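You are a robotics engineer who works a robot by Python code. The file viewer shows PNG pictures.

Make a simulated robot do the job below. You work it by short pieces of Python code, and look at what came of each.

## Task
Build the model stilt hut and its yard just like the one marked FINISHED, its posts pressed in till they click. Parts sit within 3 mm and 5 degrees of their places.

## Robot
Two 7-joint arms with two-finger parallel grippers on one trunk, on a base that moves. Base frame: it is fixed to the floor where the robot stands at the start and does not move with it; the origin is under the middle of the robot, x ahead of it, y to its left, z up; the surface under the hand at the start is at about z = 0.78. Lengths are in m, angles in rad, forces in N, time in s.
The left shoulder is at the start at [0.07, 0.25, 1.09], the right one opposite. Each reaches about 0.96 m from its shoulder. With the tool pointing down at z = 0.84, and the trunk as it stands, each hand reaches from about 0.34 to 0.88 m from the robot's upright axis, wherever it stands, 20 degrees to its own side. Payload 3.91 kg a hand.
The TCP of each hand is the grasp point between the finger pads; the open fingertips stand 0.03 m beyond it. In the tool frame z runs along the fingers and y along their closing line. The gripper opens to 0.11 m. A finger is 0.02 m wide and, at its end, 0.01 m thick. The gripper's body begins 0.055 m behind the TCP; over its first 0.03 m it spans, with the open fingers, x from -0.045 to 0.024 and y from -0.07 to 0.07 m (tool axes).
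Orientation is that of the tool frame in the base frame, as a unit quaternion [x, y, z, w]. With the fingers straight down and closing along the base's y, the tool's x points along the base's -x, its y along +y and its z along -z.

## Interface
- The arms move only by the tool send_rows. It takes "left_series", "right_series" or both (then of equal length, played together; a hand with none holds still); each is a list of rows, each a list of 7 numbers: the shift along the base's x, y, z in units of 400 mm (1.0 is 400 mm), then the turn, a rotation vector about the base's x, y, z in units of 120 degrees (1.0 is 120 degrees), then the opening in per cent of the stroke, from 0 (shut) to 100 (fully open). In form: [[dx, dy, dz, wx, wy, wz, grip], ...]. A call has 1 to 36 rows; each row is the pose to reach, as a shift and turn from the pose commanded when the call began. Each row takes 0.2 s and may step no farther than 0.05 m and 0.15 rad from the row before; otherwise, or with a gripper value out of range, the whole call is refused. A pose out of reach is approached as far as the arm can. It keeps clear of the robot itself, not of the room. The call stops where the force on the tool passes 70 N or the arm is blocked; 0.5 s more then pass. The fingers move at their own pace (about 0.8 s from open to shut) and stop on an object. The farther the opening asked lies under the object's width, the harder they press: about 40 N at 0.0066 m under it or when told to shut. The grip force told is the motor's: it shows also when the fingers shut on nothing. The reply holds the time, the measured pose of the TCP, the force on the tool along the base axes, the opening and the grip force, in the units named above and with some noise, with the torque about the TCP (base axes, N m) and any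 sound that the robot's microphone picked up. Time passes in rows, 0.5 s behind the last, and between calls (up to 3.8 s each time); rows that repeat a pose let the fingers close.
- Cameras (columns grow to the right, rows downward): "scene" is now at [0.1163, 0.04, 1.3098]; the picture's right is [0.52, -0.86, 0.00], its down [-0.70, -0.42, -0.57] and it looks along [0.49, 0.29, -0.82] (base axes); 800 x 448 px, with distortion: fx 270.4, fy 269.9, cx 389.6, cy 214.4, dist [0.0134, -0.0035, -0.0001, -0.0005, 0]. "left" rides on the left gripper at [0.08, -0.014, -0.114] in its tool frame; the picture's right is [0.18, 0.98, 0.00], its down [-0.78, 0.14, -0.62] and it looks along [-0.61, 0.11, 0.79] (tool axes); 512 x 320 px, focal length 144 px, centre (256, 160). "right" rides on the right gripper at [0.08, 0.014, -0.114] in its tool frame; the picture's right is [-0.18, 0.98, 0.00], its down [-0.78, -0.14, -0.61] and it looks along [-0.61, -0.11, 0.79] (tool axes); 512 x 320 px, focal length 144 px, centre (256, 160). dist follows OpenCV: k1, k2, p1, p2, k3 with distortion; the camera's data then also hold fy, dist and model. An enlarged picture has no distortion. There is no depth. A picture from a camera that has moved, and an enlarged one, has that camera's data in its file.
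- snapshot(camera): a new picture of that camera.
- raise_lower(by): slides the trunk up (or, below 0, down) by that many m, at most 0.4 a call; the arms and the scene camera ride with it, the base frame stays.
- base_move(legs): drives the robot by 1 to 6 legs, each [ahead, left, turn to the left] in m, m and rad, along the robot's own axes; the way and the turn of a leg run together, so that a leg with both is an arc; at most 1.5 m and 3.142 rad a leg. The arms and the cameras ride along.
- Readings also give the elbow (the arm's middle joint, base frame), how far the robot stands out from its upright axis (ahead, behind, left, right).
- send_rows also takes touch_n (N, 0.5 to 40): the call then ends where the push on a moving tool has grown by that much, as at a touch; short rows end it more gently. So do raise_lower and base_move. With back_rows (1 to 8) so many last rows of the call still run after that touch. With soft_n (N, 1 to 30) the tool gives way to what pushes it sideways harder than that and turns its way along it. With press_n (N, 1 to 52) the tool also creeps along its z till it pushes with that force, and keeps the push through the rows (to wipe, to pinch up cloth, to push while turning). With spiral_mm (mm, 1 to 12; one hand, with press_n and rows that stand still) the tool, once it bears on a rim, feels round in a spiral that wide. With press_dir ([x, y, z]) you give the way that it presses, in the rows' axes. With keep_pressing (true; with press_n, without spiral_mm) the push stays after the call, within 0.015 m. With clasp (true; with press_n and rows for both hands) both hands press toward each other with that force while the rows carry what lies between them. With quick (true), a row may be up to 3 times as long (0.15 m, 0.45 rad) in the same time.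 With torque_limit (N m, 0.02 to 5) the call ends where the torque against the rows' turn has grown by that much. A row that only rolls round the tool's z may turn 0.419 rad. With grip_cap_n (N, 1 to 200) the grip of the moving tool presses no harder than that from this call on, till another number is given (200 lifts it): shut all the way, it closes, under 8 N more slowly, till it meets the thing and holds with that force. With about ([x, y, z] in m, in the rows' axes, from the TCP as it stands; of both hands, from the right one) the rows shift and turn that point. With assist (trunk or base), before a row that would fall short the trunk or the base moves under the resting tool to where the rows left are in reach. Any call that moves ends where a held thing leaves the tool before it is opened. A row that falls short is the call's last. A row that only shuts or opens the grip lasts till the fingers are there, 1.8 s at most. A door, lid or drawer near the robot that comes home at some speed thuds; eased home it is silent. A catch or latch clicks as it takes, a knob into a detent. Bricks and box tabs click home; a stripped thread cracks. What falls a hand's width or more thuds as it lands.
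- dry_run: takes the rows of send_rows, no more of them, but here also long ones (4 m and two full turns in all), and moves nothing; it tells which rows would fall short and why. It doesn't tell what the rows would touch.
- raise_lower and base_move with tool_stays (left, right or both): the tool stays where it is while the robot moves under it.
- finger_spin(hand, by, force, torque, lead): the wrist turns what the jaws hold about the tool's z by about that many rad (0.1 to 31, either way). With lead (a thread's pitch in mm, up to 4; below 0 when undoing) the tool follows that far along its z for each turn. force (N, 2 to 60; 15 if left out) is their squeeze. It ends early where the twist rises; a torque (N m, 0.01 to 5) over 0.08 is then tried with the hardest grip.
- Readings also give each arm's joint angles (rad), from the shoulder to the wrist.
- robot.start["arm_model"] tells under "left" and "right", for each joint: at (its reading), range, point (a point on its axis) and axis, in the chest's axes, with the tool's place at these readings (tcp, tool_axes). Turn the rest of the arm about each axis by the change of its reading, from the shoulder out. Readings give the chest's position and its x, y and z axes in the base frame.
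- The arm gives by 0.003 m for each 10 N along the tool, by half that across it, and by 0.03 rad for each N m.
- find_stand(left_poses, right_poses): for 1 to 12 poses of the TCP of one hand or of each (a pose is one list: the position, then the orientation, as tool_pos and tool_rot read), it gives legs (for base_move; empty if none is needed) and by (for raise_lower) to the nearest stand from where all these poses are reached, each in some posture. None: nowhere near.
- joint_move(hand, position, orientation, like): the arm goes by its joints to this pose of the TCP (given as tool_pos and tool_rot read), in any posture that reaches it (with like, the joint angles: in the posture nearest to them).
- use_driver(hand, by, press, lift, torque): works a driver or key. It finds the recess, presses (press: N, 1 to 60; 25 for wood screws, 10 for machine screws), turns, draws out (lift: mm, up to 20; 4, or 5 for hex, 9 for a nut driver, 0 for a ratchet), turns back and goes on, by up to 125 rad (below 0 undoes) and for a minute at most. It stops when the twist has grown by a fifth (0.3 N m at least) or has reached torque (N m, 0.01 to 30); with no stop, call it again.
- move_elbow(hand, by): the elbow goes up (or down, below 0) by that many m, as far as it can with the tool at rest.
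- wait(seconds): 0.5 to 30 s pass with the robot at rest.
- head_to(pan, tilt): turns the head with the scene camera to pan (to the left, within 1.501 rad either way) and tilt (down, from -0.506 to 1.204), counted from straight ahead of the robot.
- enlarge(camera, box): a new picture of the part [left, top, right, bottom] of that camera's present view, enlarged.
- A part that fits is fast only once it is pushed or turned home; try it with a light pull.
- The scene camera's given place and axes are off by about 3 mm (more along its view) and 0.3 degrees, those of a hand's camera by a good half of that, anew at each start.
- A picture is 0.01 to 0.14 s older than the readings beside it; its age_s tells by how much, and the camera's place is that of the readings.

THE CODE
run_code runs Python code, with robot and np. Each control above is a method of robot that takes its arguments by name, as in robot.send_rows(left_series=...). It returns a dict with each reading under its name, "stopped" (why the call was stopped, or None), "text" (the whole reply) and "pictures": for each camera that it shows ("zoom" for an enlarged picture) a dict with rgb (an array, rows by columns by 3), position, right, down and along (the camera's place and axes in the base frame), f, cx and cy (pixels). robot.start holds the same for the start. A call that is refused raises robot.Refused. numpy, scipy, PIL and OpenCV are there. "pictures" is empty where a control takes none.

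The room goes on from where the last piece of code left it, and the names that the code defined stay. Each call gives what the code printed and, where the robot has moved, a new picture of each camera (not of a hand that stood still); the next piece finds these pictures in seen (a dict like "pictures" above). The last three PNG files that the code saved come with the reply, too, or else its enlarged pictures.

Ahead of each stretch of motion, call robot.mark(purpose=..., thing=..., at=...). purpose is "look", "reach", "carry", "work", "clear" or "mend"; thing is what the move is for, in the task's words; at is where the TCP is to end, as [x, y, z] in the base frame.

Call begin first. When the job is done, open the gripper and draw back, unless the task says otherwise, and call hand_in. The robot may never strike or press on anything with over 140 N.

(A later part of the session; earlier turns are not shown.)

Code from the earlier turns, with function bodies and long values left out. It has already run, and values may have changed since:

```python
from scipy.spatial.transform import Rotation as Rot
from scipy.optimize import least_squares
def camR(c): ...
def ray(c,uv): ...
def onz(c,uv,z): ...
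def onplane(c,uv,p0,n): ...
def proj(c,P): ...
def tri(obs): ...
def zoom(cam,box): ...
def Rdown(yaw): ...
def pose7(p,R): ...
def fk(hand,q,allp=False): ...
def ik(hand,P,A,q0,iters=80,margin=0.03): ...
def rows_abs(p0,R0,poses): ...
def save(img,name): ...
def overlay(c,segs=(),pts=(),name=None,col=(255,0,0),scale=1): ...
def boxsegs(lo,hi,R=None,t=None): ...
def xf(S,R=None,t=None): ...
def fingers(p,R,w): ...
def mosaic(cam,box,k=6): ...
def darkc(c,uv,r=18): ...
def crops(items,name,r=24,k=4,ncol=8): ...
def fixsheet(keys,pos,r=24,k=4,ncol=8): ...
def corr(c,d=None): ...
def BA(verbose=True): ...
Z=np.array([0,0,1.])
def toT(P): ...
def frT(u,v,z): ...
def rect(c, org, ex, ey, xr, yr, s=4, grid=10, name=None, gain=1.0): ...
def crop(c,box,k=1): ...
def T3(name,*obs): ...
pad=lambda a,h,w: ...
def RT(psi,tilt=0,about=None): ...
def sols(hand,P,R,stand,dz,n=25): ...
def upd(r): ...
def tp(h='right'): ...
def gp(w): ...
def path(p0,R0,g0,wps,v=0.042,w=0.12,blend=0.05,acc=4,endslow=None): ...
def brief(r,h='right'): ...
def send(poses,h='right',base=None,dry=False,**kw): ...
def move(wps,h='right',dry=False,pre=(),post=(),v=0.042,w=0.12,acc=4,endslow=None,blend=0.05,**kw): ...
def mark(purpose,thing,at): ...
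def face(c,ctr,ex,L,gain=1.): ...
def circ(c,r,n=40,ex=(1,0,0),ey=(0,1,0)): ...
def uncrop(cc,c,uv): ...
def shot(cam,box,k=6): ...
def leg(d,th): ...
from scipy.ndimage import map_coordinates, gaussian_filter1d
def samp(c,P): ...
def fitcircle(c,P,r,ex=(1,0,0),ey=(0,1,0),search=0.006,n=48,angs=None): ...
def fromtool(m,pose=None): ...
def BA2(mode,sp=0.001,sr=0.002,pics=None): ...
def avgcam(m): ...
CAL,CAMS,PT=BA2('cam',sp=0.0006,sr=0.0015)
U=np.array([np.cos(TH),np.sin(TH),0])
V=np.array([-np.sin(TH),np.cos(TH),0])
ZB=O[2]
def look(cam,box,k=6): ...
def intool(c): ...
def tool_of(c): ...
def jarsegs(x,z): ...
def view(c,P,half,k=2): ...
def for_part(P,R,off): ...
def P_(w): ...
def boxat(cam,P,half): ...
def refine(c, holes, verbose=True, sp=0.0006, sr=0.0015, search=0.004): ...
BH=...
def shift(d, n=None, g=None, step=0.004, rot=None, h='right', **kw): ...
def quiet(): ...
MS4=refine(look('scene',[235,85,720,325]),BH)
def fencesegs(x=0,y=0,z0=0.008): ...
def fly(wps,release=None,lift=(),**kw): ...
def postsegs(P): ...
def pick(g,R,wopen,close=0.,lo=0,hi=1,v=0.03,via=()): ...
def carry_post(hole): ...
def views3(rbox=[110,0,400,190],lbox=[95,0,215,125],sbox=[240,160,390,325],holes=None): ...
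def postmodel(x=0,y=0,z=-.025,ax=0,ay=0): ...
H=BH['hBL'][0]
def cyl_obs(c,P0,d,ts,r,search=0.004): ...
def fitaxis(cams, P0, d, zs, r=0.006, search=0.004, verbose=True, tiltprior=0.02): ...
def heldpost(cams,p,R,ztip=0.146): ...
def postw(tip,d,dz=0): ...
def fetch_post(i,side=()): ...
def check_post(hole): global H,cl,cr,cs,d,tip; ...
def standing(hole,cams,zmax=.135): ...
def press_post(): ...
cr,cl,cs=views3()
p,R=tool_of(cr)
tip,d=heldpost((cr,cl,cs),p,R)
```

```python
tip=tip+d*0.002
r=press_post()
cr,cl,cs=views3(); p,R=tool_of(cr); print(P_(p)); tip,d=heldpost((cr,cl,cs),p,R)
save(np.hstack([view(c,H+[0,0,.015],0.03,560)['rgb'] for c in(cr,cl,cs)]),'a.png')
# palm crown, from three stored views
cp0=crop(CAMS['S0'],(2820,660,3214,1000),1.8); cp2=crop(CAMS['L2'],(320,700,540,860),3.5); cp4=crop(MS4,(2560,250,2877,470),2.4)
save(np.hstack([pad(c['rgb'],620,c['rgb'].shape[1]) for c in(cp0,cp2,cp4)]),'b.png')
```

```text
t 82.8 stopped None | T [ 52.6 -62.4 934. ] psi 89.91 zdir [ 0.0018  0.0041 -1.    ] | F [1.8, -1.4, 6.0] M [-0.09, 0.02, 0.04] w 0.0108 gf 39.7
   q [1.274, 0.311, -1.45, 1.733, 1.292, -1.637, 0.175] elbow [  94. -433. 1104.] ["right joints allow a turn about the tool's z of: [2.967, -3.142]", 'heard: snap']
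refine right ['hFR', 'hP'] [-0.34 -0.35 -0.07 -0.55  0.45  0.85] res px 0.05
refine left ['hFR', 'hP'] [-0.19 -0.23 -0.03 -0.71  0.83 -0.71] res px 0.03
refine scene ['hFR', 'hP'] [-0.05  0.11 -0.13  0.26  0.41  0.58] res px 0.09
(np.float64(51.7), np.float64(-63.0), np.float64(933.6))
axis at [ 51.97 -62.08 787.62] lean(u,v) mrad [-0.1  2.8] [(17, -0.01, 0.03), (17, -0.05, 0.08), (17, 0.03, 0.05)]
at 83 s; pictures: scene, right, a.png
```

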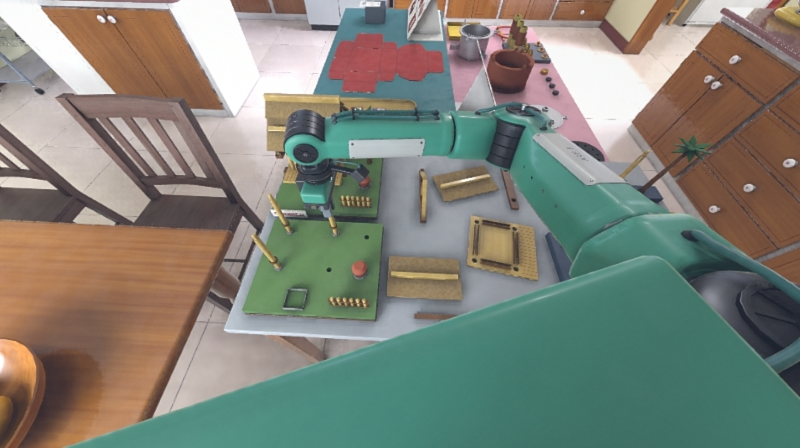

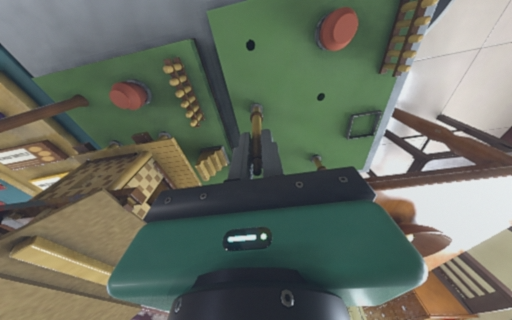

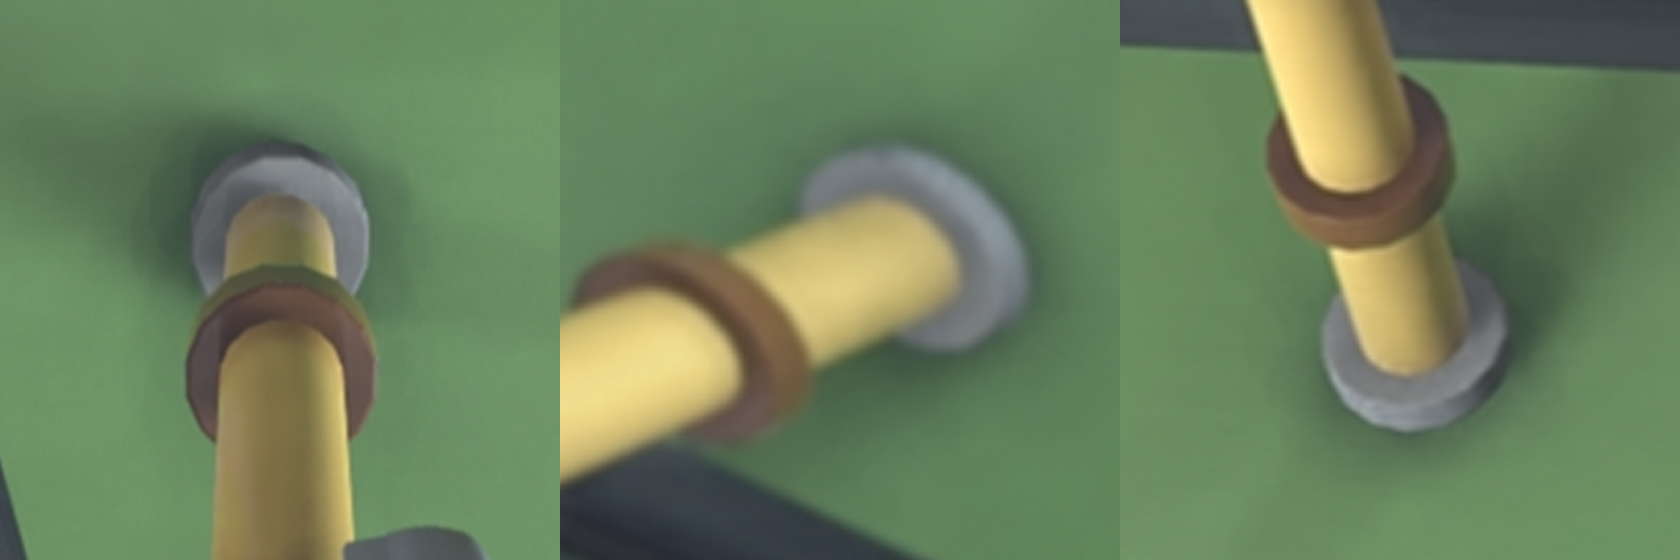

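```python
PB=frT(.253,-.950,.80)
vs=[view(c,PB+[0,0,.175],0.07,600) for c in(CAMS['S0'],CAMS['L2'],MS4)]
save(np.hstack([c['rgb'] for c in vs]),'b.png')
PFb=frT(.325,-.125,ZB)
vf=[view(c,PFb+[0,0,.175],0.07,600) for c in(CAMS['S2'],CAMS['L3'],MS4)]
save(np.hstack([c['rgb'] for c in vf]),'a.png')
gs=refine(look('scene',[270,110,390,260]),BH); save(gs['rgb'],'c.png'); Tg=(p,R)
```

```text
refine scene ['hP'] [-0.1   0.1  -0.03  0.35  0.45  0.29] res px 0.01
at 83 s; pictures: b.png, a.png, c.png
```

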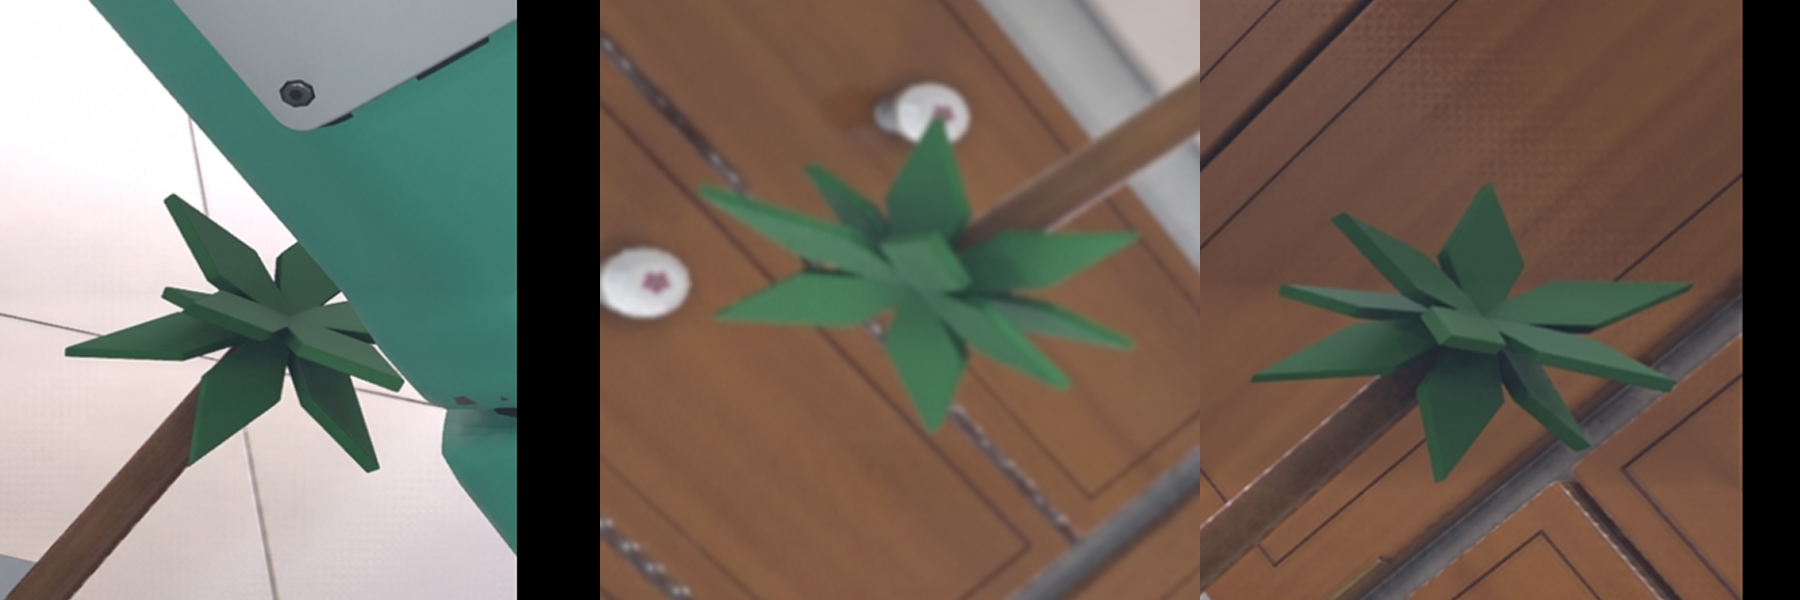

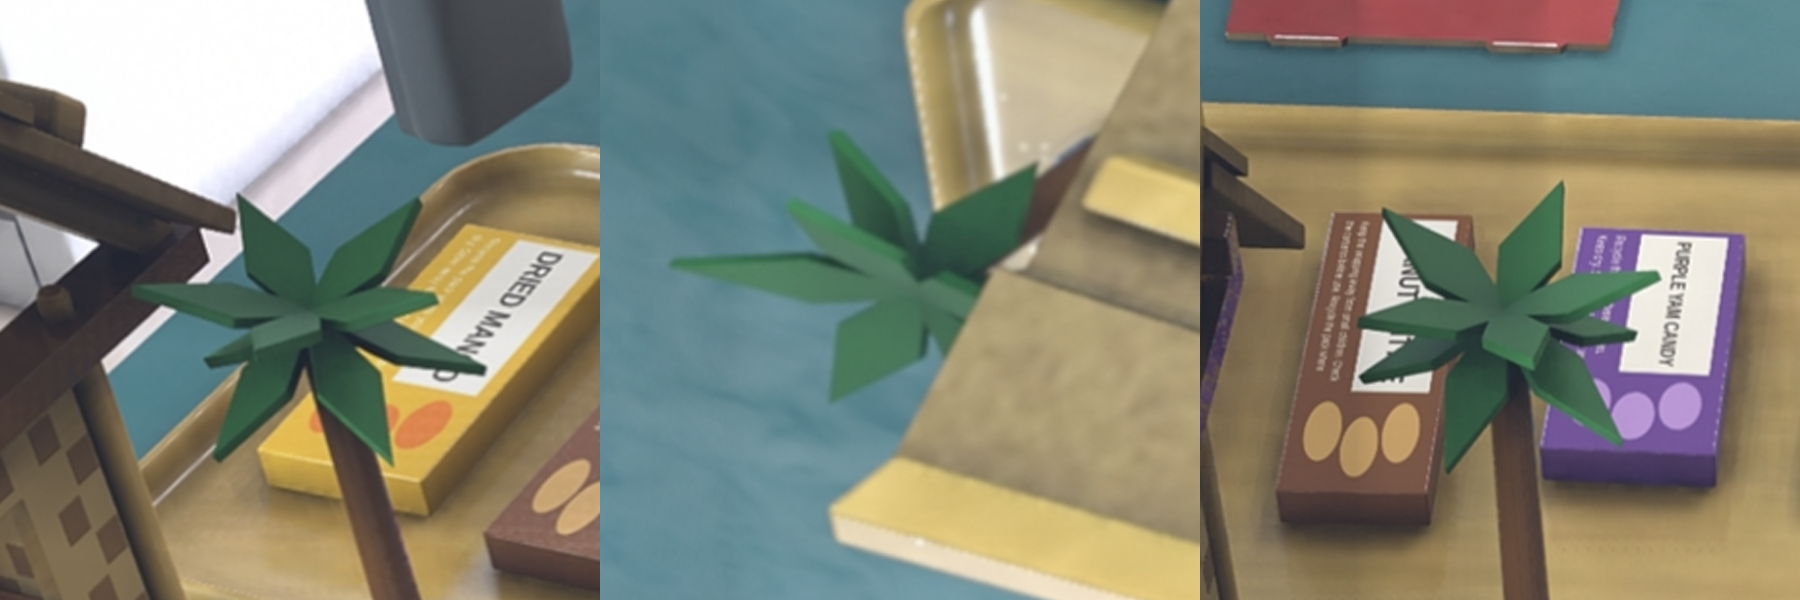

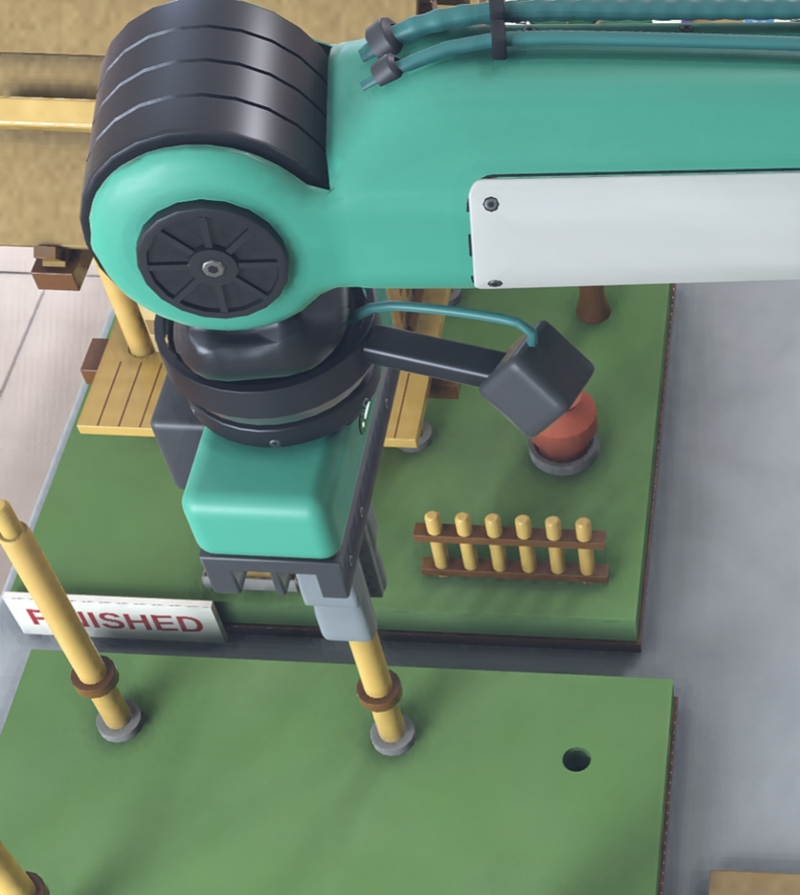

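```python
from scipy.optimize import linear_sum_assignment
def matchtips(c1,l1,c2,l2,ctr):
    C=np.zeros((len(l1),len(l2))); PP={}
    for i,a in enumerate(l1):
        for j,b in enumerate(l2):
            P,e=tri([(c1,a),(c2,b)]); PP[i,j]=P; C[i,j]=e[0]+0.05*abs(np.linalg.norm(P-ctr)*1e3-42)
    out=[]
    for i,j in zip(*linear_sum_assignment(C)):
        q=toT(PP[i,j])-toT(ctr); out.append((round(np.degrees(np.arctan2(q[1],q[0]))),round(np.hypot(q[0],q[1])*1e3,1),round(PP[i,j][2]*1e3,1),round(C[i,j],1)))
    print(np.array(sorted(out)))
o4=lambda l:[(x-1200,y) for x,y in l]
PC=tri([(vs[0],(288,315)),(vs[2],(295,315))])[0]; print(P_(PC))
matchtips(vs[2],o4([(1487,185),(1338,215),(1282,290),(1253,378),(1439,481),(1585,448),(1673,385),(1690,286),(1428,313)]),vs[1],[(x-600,y) for x,y in[(936,120),(810,168),(703,189),(716,317),(933,431),(1068,384),(1131,345),(1138,236),(886,243)]],frT(.253,-.950,.968))
matchtips(vf[0],[(239,195),(420,201),(436,298),(484,369),(389,464),(220,459),(207,359),(137,292),(256,338)],vf[2],o4([(1563,182),(1658,275),(1635,335),(1620,441),(1448,470),(1361,377),(1360,320),(1385,209),(1531,359)]),frT(.325,-.125,.973))
A=R.as_matrix()
a=rect(gs,p+A[:,1]*0.031,A[:,0],-A[:,2],(-70,130),(-40,200),s=3.5); b=rect(gs,p+A[:,1]*0.072,A[:,0],-A[:,2],(-70,130),(-40,200),s=3.5)
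save(np.hstack([a,b]),'a.png')
```

```text
(np.float64(249.7), np.float64(-948.6), np.float64(973.0))
[[-163.    37.5  981.4    0.1]
 [-122.    37.2  948.8    0.1]
 [ -89.    38.2  980.4    0.1]
 [ -19.    37.2  980.9    0.3]
 [  16.    35.2  949.5    0.3]
 [  59.    37.8  982.3    0.2]
 [  91.    35.4  950.3    0.4]
 [ 124.    69.  1003.3    5.5]
 [ 164.    34.5  949.2    0.5]]
[[-161.    33.2  988.1    1.7]
 [-125.    34.9  956.5    0.4]
 [ -86.    37.1  986.4    0.2]
 [ -51.    36.8  955.9    0.3]
 [ -17.    39.2  986.6    0. ]
 [  51.    37.7  987.1    0.2]
 [  86.    35.7  956.2    0.4]
 [ 122.    35.1  986.     0.4]
 [ 161.    32.5  955.1    0.2]]
at 83 s; pictures: a.png
```

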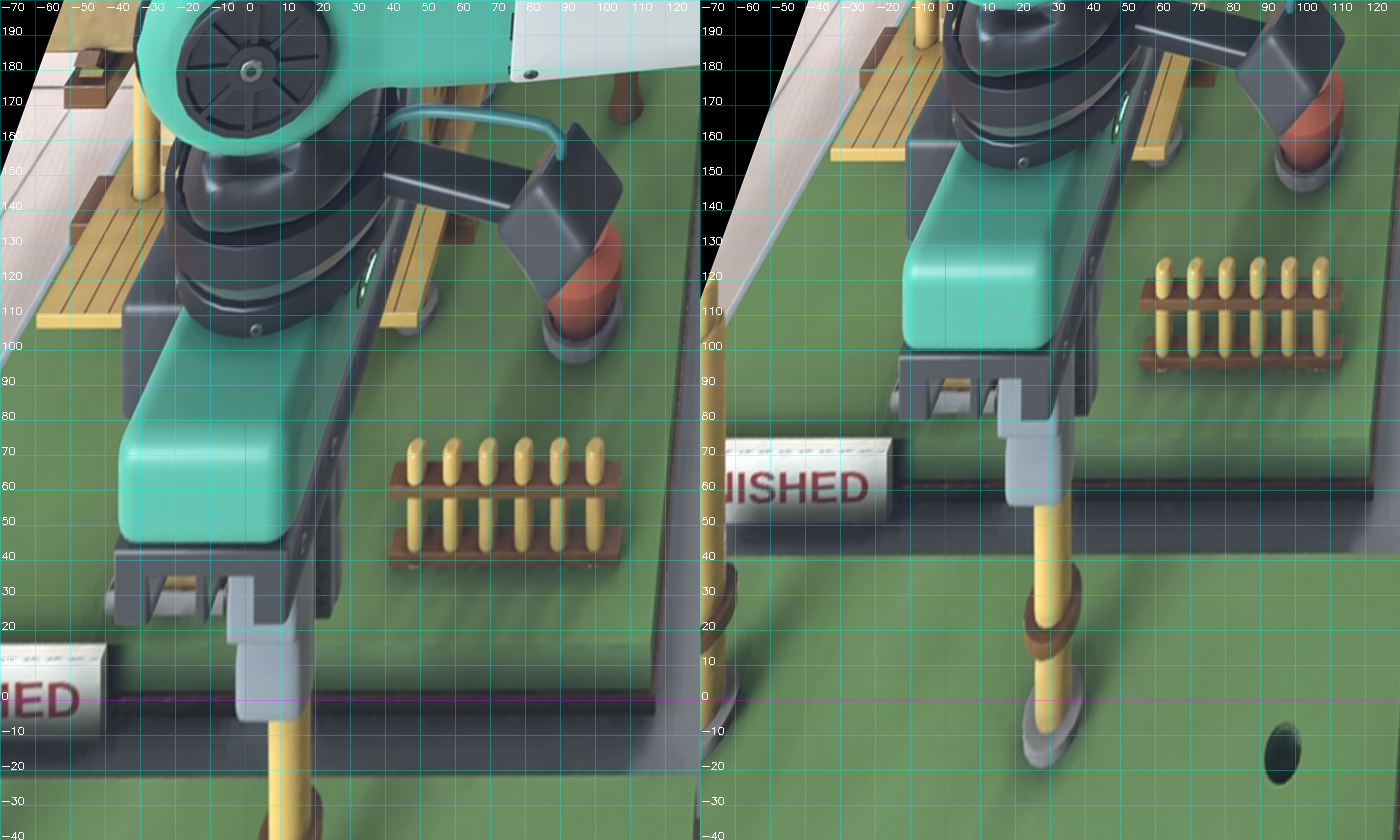

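```python
fetch_post(3); zg=tp()[0][2]; r=carry_post('hFR'); check_post('hFR'); tip=tip+d*(0.9314-zg)
standing('hBR',(cr,cl,cs)); standing('hBL',(cr,cl,cs)); standing('hFL',(cr,cl,cs))
```

```text
29 rows: every row is in reach
t 91.7 stopped None | T [ 251.  -855.7  929.3] psi 89.66 zdir [ 0.0025 -0.0031 -1.    ] | F [0.2, -0.4, -0.1] M [-0.05, -0.08, 0.03] w 0.0108 gf 40.6
   q [1.049, 1.506, -1.276, 1.133, 1.634, -1.346, -1.6] elbow [-112. -821. 1200.] ["right joints allow a turn about the tool's z of: [4.538, -1.396]"]
30 rows: every row is in reach
t 98.2 stopped None | T [-53.2 -59.2 964.8] psi 90.23 zdir [-0.0026  0.0031 -1.    ] | F [-0.4, 0.6, 0.3] M [-0.03, 0.03, 0.01] w 0.0108 gf 39.9
   q [1.379, 0.236, -1.546, 1.944, 1.386, -1.613, 0.476] elbow [  98. -398. 1138.] ["right joints allow a turn about the tool's z of: [2.618, -3.491]"]
refine right ['hFR', 'hP'] [ 0.49  0.01 -0.29 -0.05 -0.66 -0.21] res px 0.08
no holes
refine scene ['hFR', 'hP'] [-0.06  0.09 -0.11  0.2   0.37  0.58] res px 0.08
(np.float64(-53.1), np.float64(-59.5), np.float64(963.5))
axis at [-51.89 -56.87 817.49] lean(u,v) mrad [ 2.7 -0.9] [(17, -1.26, 1.26), (17, -0.04, 0.06), (17, 0.0, 0.05)]
in tool [-0.002  -0.0016  0.146 ]
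axis at [ 53.54 -61.11 804.84] lean(u,v) mrad [0.2 1.3] [(26, -0.03, 0.04), (26, -0.03, 0.04), (26, 0.3, 0.3)]
axis at [ 52.61  63.49 804.84] lean(u,v) mrad [ 3.3 -3.1] [(13, 0.01, 0.05), (16, 0.02, 0.08), (25, 0.01, 0.65)]
axis at [-51.15  63.22 804.84] lean(u,v) mrad [ 1.7 -0.2] [(17, 1.31, 1.31), (26, 0.01, 0.01), (26, -0.0, 0.04)]
at 98 s; pictures: scene, right, a.png
```

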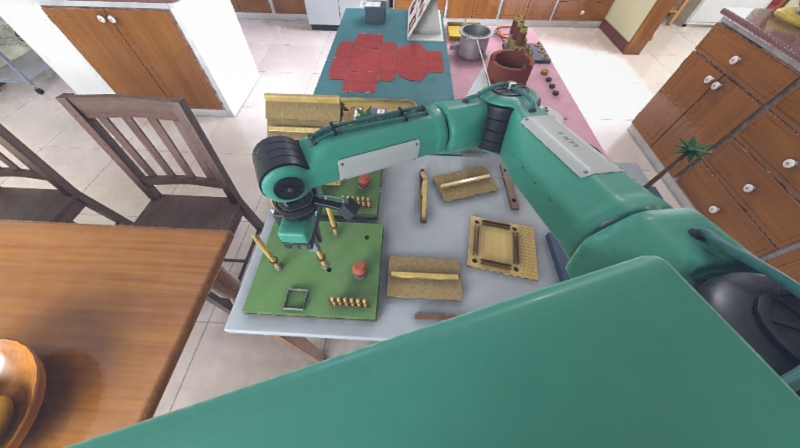

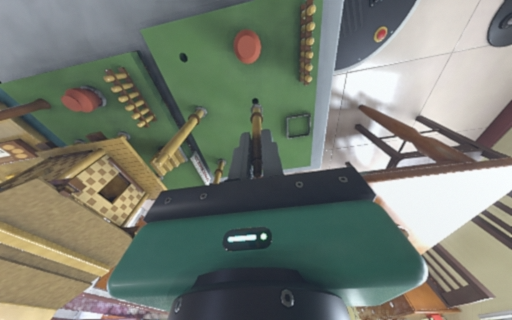

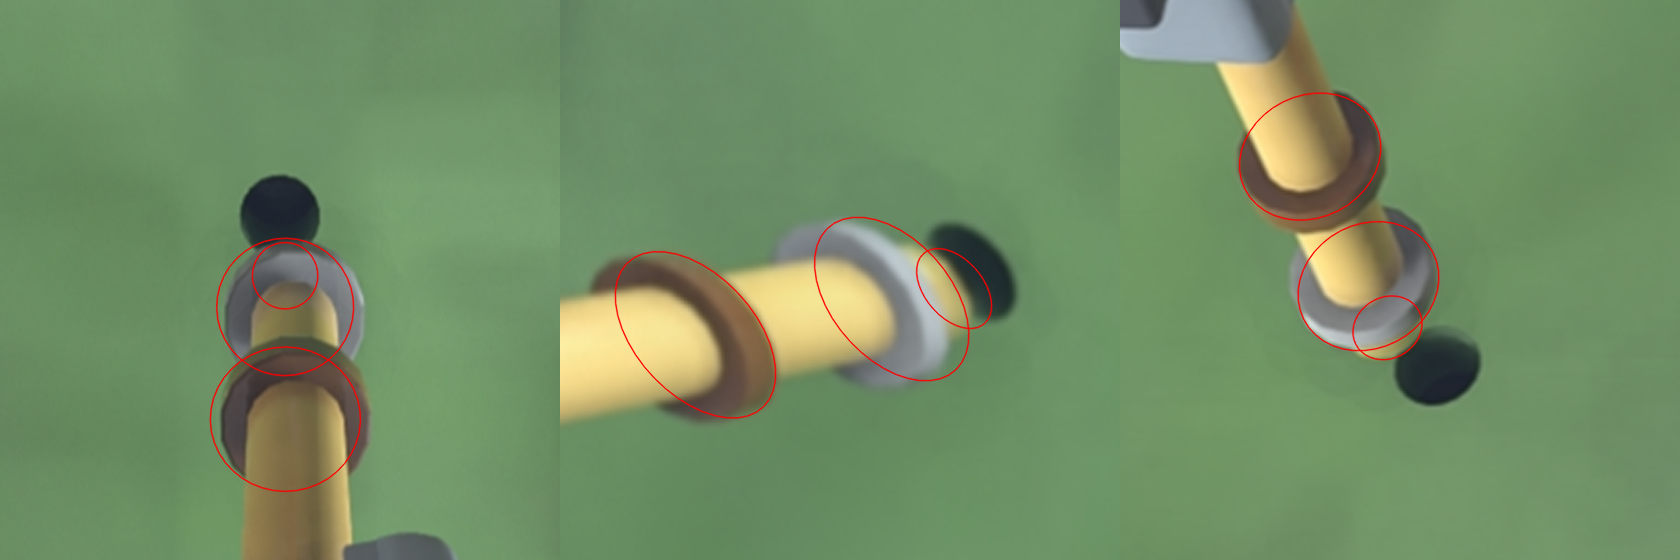

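```python
p,R=tool_of(cr); tip,d=heldpost((cr,cs),p,R); print(R.inv().apply(tip-p)); tip=tip+d*(0.9314-zg)
r=press_post()
cr,cl,cs=views3(); p,R=tool_of(cr); print(P_(p)); tip,d=heldpost((cr,cs),p,R)
save(np.hstack([view(c,H+[0,0,.015],0.03,560)['rgb'] for c in(cr,cl,cs)]),'a.png')
```

```text
axis at [-53.45 -57.9  817.49] lean(u,v) mrad [4.3 0.9] [(17, 0.0, 0.03), (17, -0.0, 0.03)]
[-0.0009 -0.      0.146 ]
t 100.2 stopped None | T [-52.5 -63.8 933.5] psi 90.23 zdir [ 0.0005  0.0056 -1.    ] | F [-1.8, 0.1, 1.6] M [0.02, 0.16, 0.02] w 0.0108 gf 39.8
   q [1.335, 0.248, -1.587, 1.937, 1.326, -1.58, 0.464] elbow [  97. -406. 1124.] ["right joints allow a turn about the tool's z of: [2.618, -3.491]", 'heard: snap']
refine right ['hP'] [ 0.46 -0.26  0.18 -0.36 -0.79 -0.22] res px 0.03
no holes
refine scene ['hP'] [-0.11  0.09 -0.04  0.3   0.51  0.28] res px 0.01
(np.float64(-52.2), np.float64(-63.6), np.float64(932.5))
axis at [-52.07 -62.09 786.55] lean(u,v) mrad [ 0.1 -0.3] [(17, 0.01, 0.04), (17, -0.01, 0.04)]
at 100 s; pictures: scene, right, a.png
```

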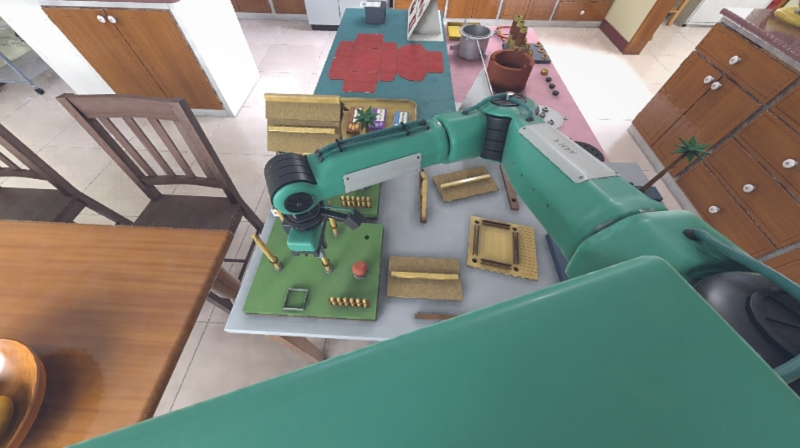

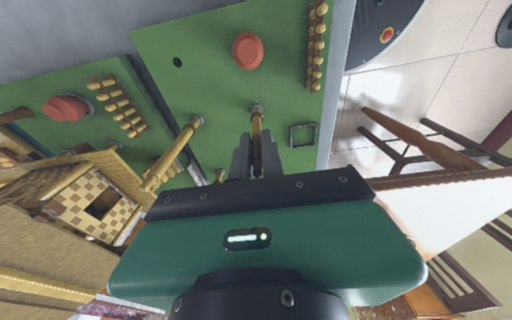

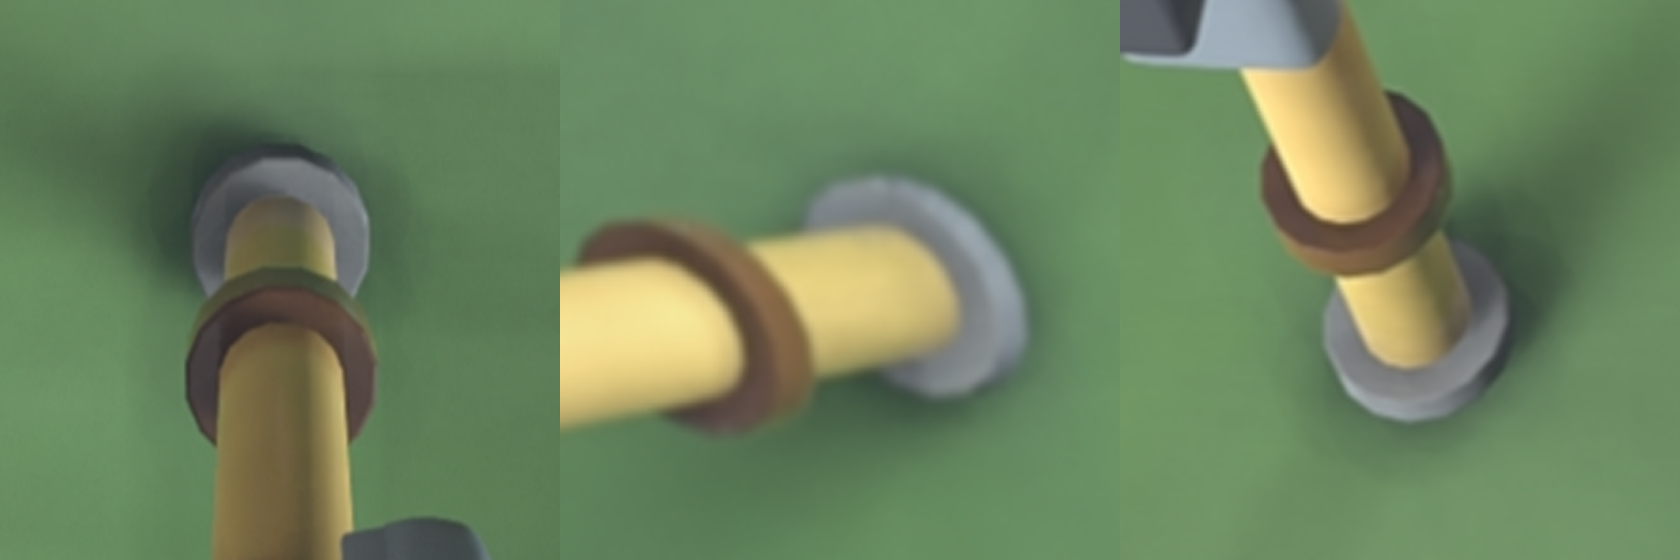

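```python
p0,R0=tp(); gO=gp(.036)
b1=(PT['hb1a']+PT['hb1b'])/2; g=np.r_[b1[:2],.8125]; Rg=RT(0.4)
mark('reach','beam',g)
r=fly([(p0+[0,0,.115],R0,gO,.04),(frT(.2,-.40,1.02),RT(30),gO,.15),(g+[0,0,.10],Rg,gO,.06),(g,Rg,gO)],release=.026,post=[(g,Rg,0)],endslow=6)
cs=refine(look('scene',[235,85,480,325]),BH); cl=refine(look('left',[70,0,215,150]),BH); cr=look('right',[150,20,360,190])
save(cs['rgb'],'a.png'); save(cl['rgb'],'b.png'); save(cr['rgb'],'c.png')
```

```text
25 rows: every row is in reach
t 106.3 stopped None | T [ 270.4 -569.8  810.1] psi 0.27 zdir [-0.0004 -0.004  -1.    ] | F [0.4, 0.0, 0.5] M [0.0, 0.0, 0.02] w 0.0206 gf 40.2
   q [1.08, 1.185, -1.468, 1.436, 1.426, -1.197, 0.616] elbow [ -24. -752. 1140.] ["right joints allow a turn about the tool's z of: [2.269, -3.491]"]
refine scene ['hP'] [-0.1   0.07 -0.04  0.23  0.47  0.23] res px 0.01
refine left ['hP'] [-0.16 -0.21  0.   -0.75  0.57 -0.84] res px 0.03
at 106 s; pictures: scene, right, a.png, b.png, c.png
```

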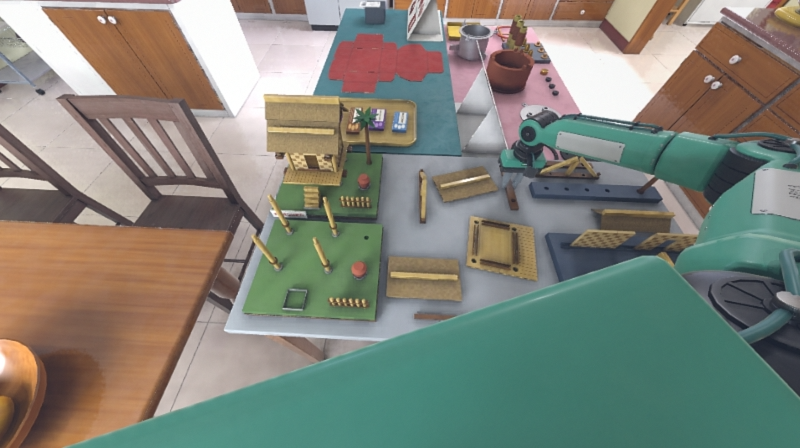

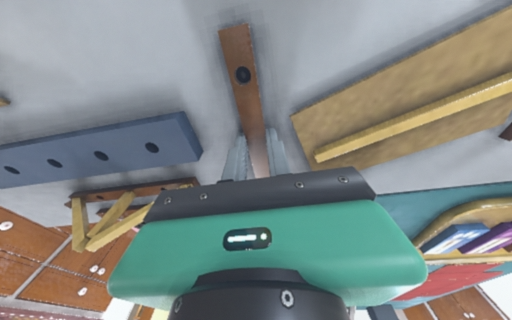

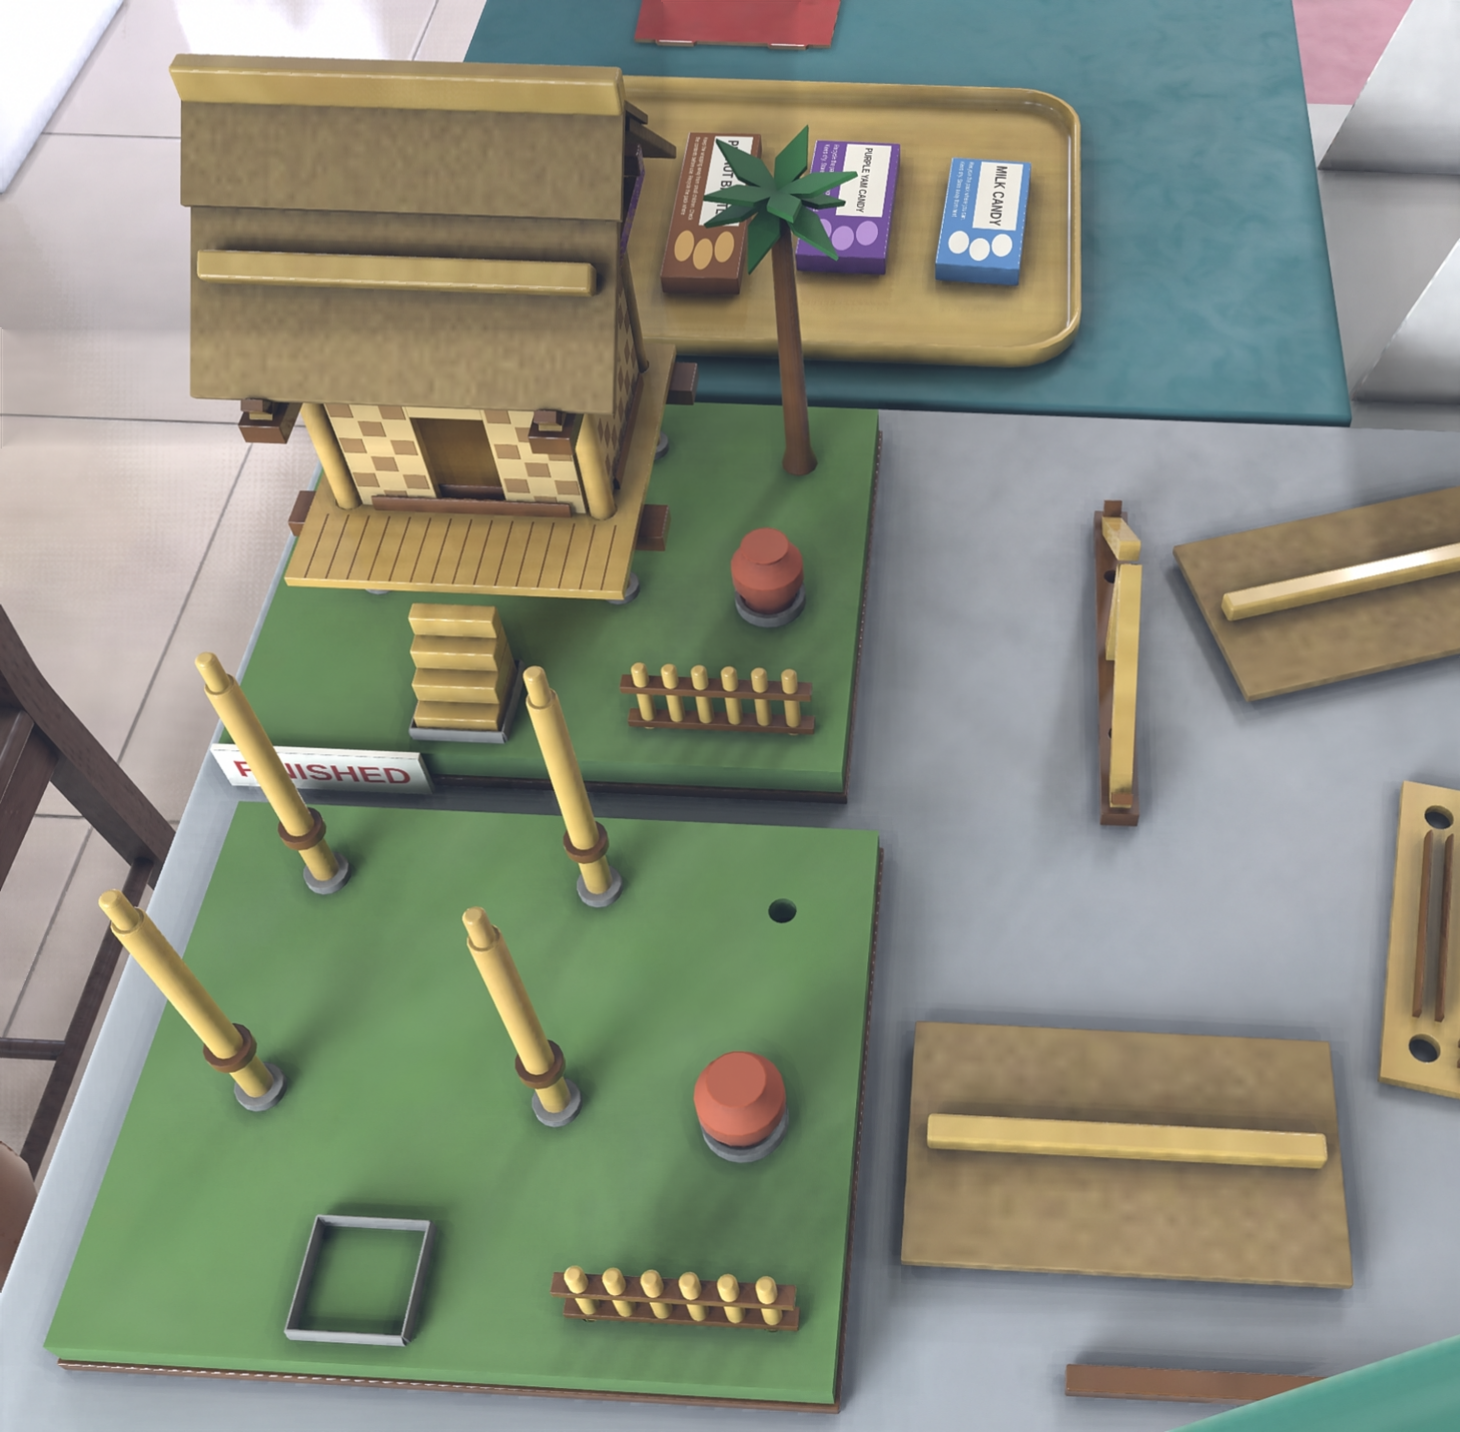

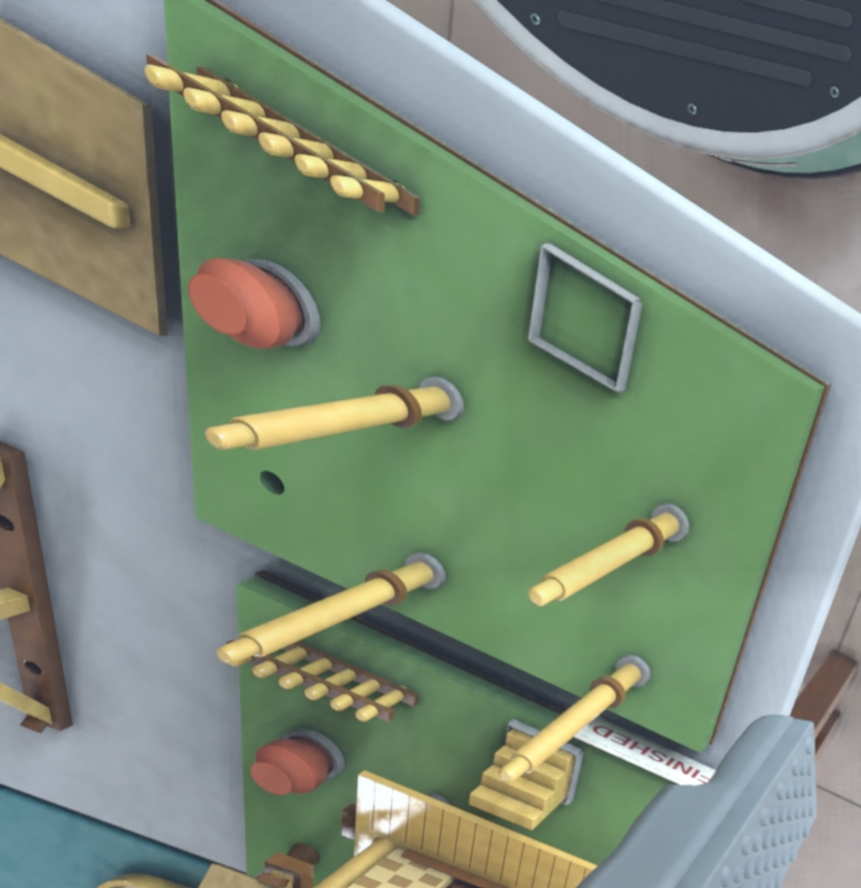

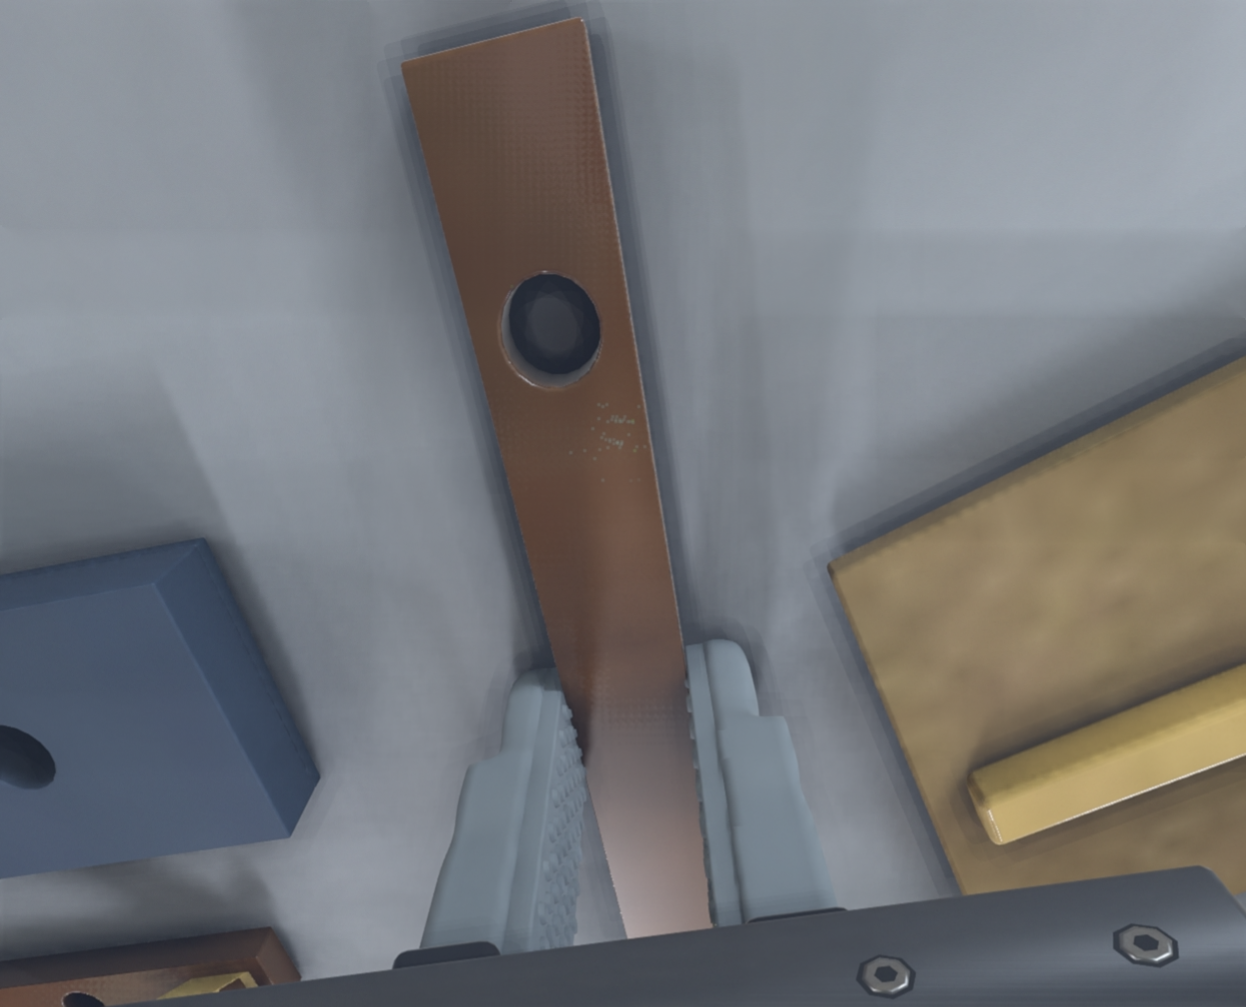

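```python
def edge_obs(c,A,B,n=12,search=0.002,ming=1.0,step=0.00005):
    # points on the picture's edge nearest to the 3D segment A-B
    A=np.array(A,float);B=np.array(B,float); d=(B-A)/np.linalg.norm(B-A); out=[]
    for t in (np.arange(n)+.5)/n:
        P=A+(B-A)*t
        if (P-c['position'])@c['along']<0.03: continue
        nn=np.cross(d,P-c['position']); nn/=np.linalg.norm(nn); px=((P-c['position'])@c['along'])/c['f']
        s=np.arange(-search-4*px,search+4*px,px/4)
        im,ok=samp(c,P+s[None,:,None]*nn+np.linspace(-2*px,2*px,5)[:,None,None]*d)
        if not ok.all(): continue
        g=np.linalg.norm(gaussian_filter1d(im.mean(0),3,axis=0,order=1),axis=1)*4; j=16+(g*np.exp(-0.5*(s/search)**2))[16:-16].argmax()
        if g[j]<ming*4: continue
        w=np.clip(g[j-8:j+9]-0.6*g[j],0,None); out.append((P,nn,(w*s[j-8:j+9]).sum()/w.sum(),px))
    return out
BE=dict(back=(frT(.09,-.18,ZB),frT(.09,.11,ZB)),right=(frT(-.155,-.185,ZB),frT(.085,-.185,ZB)),left=(frT(-.155,.115,ZB),frT(.085,.115,ZB)),front=(frT(-.16,-.18,ZB),frT(-.16,.11,ZB)))
for nm,c in(('S4',MS4),('L3',CAMS['L3']),('R3',CAMS['R3']),('S0',CAMS['S0']),('L2',CAMS['L2'])):
    for k,(A,B) in BE.items():
        o=edge_obs(c,A,B,20,0.0015)
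        if len(o)>5:
            ax=U if k in('back','front') else V; v=np.array([(onz(c,proj(c,P+nn*s),ZB)-P)@ax for P,nn,s,px in o])*1e3
            print(nm,k,len(o),round(np.median(v),2),round(np.median(np.abs(v-np.median(v))),2),end=' | ')
    print()
for h in('hFR','hFL','hBR','hBL'): standing(h,(cl,cs))
print([P_(tri([(cs,a),(cl,b)])[0]) for a,b in[((205,660),(508,773)),((109,898),(536,596)),((535,673),(225,656)),((474,914),(213,436))]])
ct=intool(cr); print(fitcircle(ct,[.0636,0,.0206],.0068,search=0)); rect(ct,[0,0,.0206],[0,1,0],[1,0,0],(-25,25),(-25,100),s=7,grid=5,name='a.png')
```

```text
S4 back 20 -0.11 0.03 | S4 right 20 0.03 0.02 | S4 left 20 0.01 0.02 | S4 front 14 0.21 0.07 | 
L3 back 20 0.15 0.07 | L3 right 20 -0.01 0.11 | L3 front 12 0.27 0.12 | 
R3 back 8 0.02 0.06 | R3 right 18 -0.09 0.01 | R3 left 19 -0.09 0.03 | R3 front 14 0.04 0.01 | 
S0 back 20 -0.0 0.03 | S0 right 20 -0.09 0.02 | S0 left 14 0.07 0.07 | 
L2 back 20 0.23 0.03 | L2 right 19 -0.27 0.03 | L2 left 19 -0.07 0.06 | 
axis at [-51.97 -62.09 804.84] lean(u,v) mrad [ 0.8 -0. ] [(26, 0.0, 0.02), (26, 0.02, 0.03)]
axis at [-52.    62.13 804.84] lean(u,v) mrad [ 1.5 -0.1] [(26, 0.0, 0.02), (26, 0.0, 0.02)]
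axis at [ 52.21 -62.04 804.84] lean(u,v) mrad [0.9 0.1] [(26, -0.01, 0.02), (26, -0.0, 0.01)]
axis at [ 52.17  62.25 804.84] lean(u,v) mrad [ 1.2 -0.6] [(26, -0.02, 0.07), (26, -0.01, 0.04)]
[(np.float64(51.5), np.float64(62.2), np.float64(959.1)), (np.float64(-52.3), np.float64(61.9), np.float64(960.7)), (np.float64(52.6), np.float64(-62.5), np.float64(959.6)), (np.float64(-52.3), np.float64(-62.4), np.float64(961.1))]
(array([0.0639, 0.0001, 0.0206]), np.float64(0.006041343478804202), np.float64(0.00015270150675107197))
at 106 s; pictures: a.png
```

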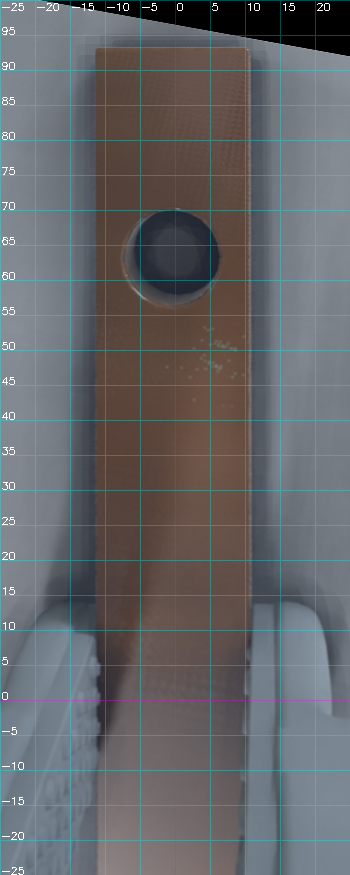

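```python
PN=('hFR','hFL','hBR','hBL')
def refine2(c,posts=PN,zs=np.arange(.055,.135,.008),edges=('back','right','left','front'),verbose=True,holes=('hP',),sp=.0007,sr=.0018):
    c0=c; x=np.zeros(6)
    def mk(d):
        o=dict(c0); o['position']=c0['position']+d[:3]; o['right'],o['down'],o['along']=camR(c0)@Rot.from_rotvec(d[3:]).as_matrix().T; return o
    for it,sr_ in enumerate((0.002,0.0008)):
        c=mk(x); L=[]
        def add(P,Q,nn,sg):
            a=proj(c,Q); n2=proj(c,Q+nn*1e-4)-a; L.append((P,a,n2/np.linalg.norm(n2),sg))
        for k in edges:
            for P,nn,s,px in edge_obs(c,*BE[k],14,sr_): add(P,P+nn*s,nn,0.8 if k!='front' else 1.5)
        ne=len(L)
        for k in posts:
            B=BH[k][0]
            for Q,nn,px,w in cyl_obs(c,B,Z,zs,.006,sr_): add(np.r_[B[:2],Q[2]],Q,nn,0.5)
        for k in holes:
            P,r_=BH[k]
            if (P-c['position'])@c['along']>.03:
                f=fitcircle(c,P,r_,search=.003)
                if f is not None and abs(f[1]/r_-1)<.08 and f[2]<.00012:
                    a=proj(c,f[0]); L+=[(P,a,np.array([1.,0]),.2),(P,a,np.array([0,1.]),.2)]
        if len(L)<4: print('no landmarks',c['cam']); return c0
        Ps,As,Ns,Sg=[np.array(a) for a in zip(*L)]
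        so=least_squares(lambda d:np.r_[((proj(mk(d),Ps)-As)*Ns).sum(1)/Sg,d[:3]/sp,d[3:]/sr],x,x_scale=.001,loss='cauchy',f_scale=1.5); x=so.x
    f=np.abs(so.fun[:-6]*Sg)
    if verbose: print('refine',c['cam'],'edges',ne,'other',len(L)-ne,(x*1e3).round(2),'inliers',int((f<1).sum()),'med px',np.median(f).round(2))
    return mk(x)
def views3(rbox=[90,0,440,190],lbox=[60,0,215,150],sbox=[235,165,390,325],**kw):
    return [refine2(look(c,b),**kw) for c,b in(('right',rbox),('left',lbox),('scene',sbox))]
p0,R0=tp(); hov=frT(.0517,.0012,.998)
mark('carry','beam',frT(.052,.001,.877))
r=fly([(p0+[0,0,.14],R0,0,.07),(frT(.13,-.25,1.05),RT(85),0,.12),(hov+[0,0,.05],RT(90),0,.04),(hov,RT(90),0)],lift=(.005,),endslow=5)
cr,cl,cs=views3(); p,R=tool_of(cr); print(P_(p))
def beamsegs(x,y,z,yaw=0,pitch=0,L=.092,W_=.011,T=.01,hs=.062,hr=.0068):
    S=boxsegs((-L,-W_,0),(L,W_,T))+[circ([s*hs,0,0],hr) for s in(-1,1)]
    return xf(S,Rot.from_euler('zy',[yaw,pitch]),[x,y,z])
sg=xf(beamsegs(.0012,-.0003,.0206),R,p)+[circ(BH[k][0]+[0,0,.155],.0025) for k in PN]
P=frT(.052,0,.97)
save(np.hstack([overlay(view(c,P+dd,0.11,640),sg) for c,dd in((cr,-V*.02),(cl,0),(cs,0))]),'a.png')
```

```text
26 rows: every row is in reach
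t 112.6 stopped None | T [ 51.    0.3 998.2] psi 90.07 zdir [-0.0018 -0.0041 -1.    ] | F [-1.1, 0.4, -0.3] M [0.01, 0.03, -0.02] w 0.0206 gf 40.2
   q [1.435, 0.162, -1.477, 1.574, 1.436, -1.644, 0.18] elbow [  96. -372. 1168.] ["right joints allow a turn about the tool's z of: [2.967, -3.142]"]
refine right edges 20 other 44 [ 1.06  0.03 -0.3   1.05  2.13  3.51] inliers 45 med px 0.33
refine left edges 41 other 46 [-0.23 -0.83 -1.23 -0.19 -0.01 -1.01] inliers 84 med px 0.14
refine scene edges 55 other 46 [-0.28  0.36 -0.36  0.15  0.08  0.02] inliers 98 med px 0.11
(np.float64(51.6), np.float64(-0.3), np.float64(997.6))
at 113 s; pictures: scene, right, a.png
```

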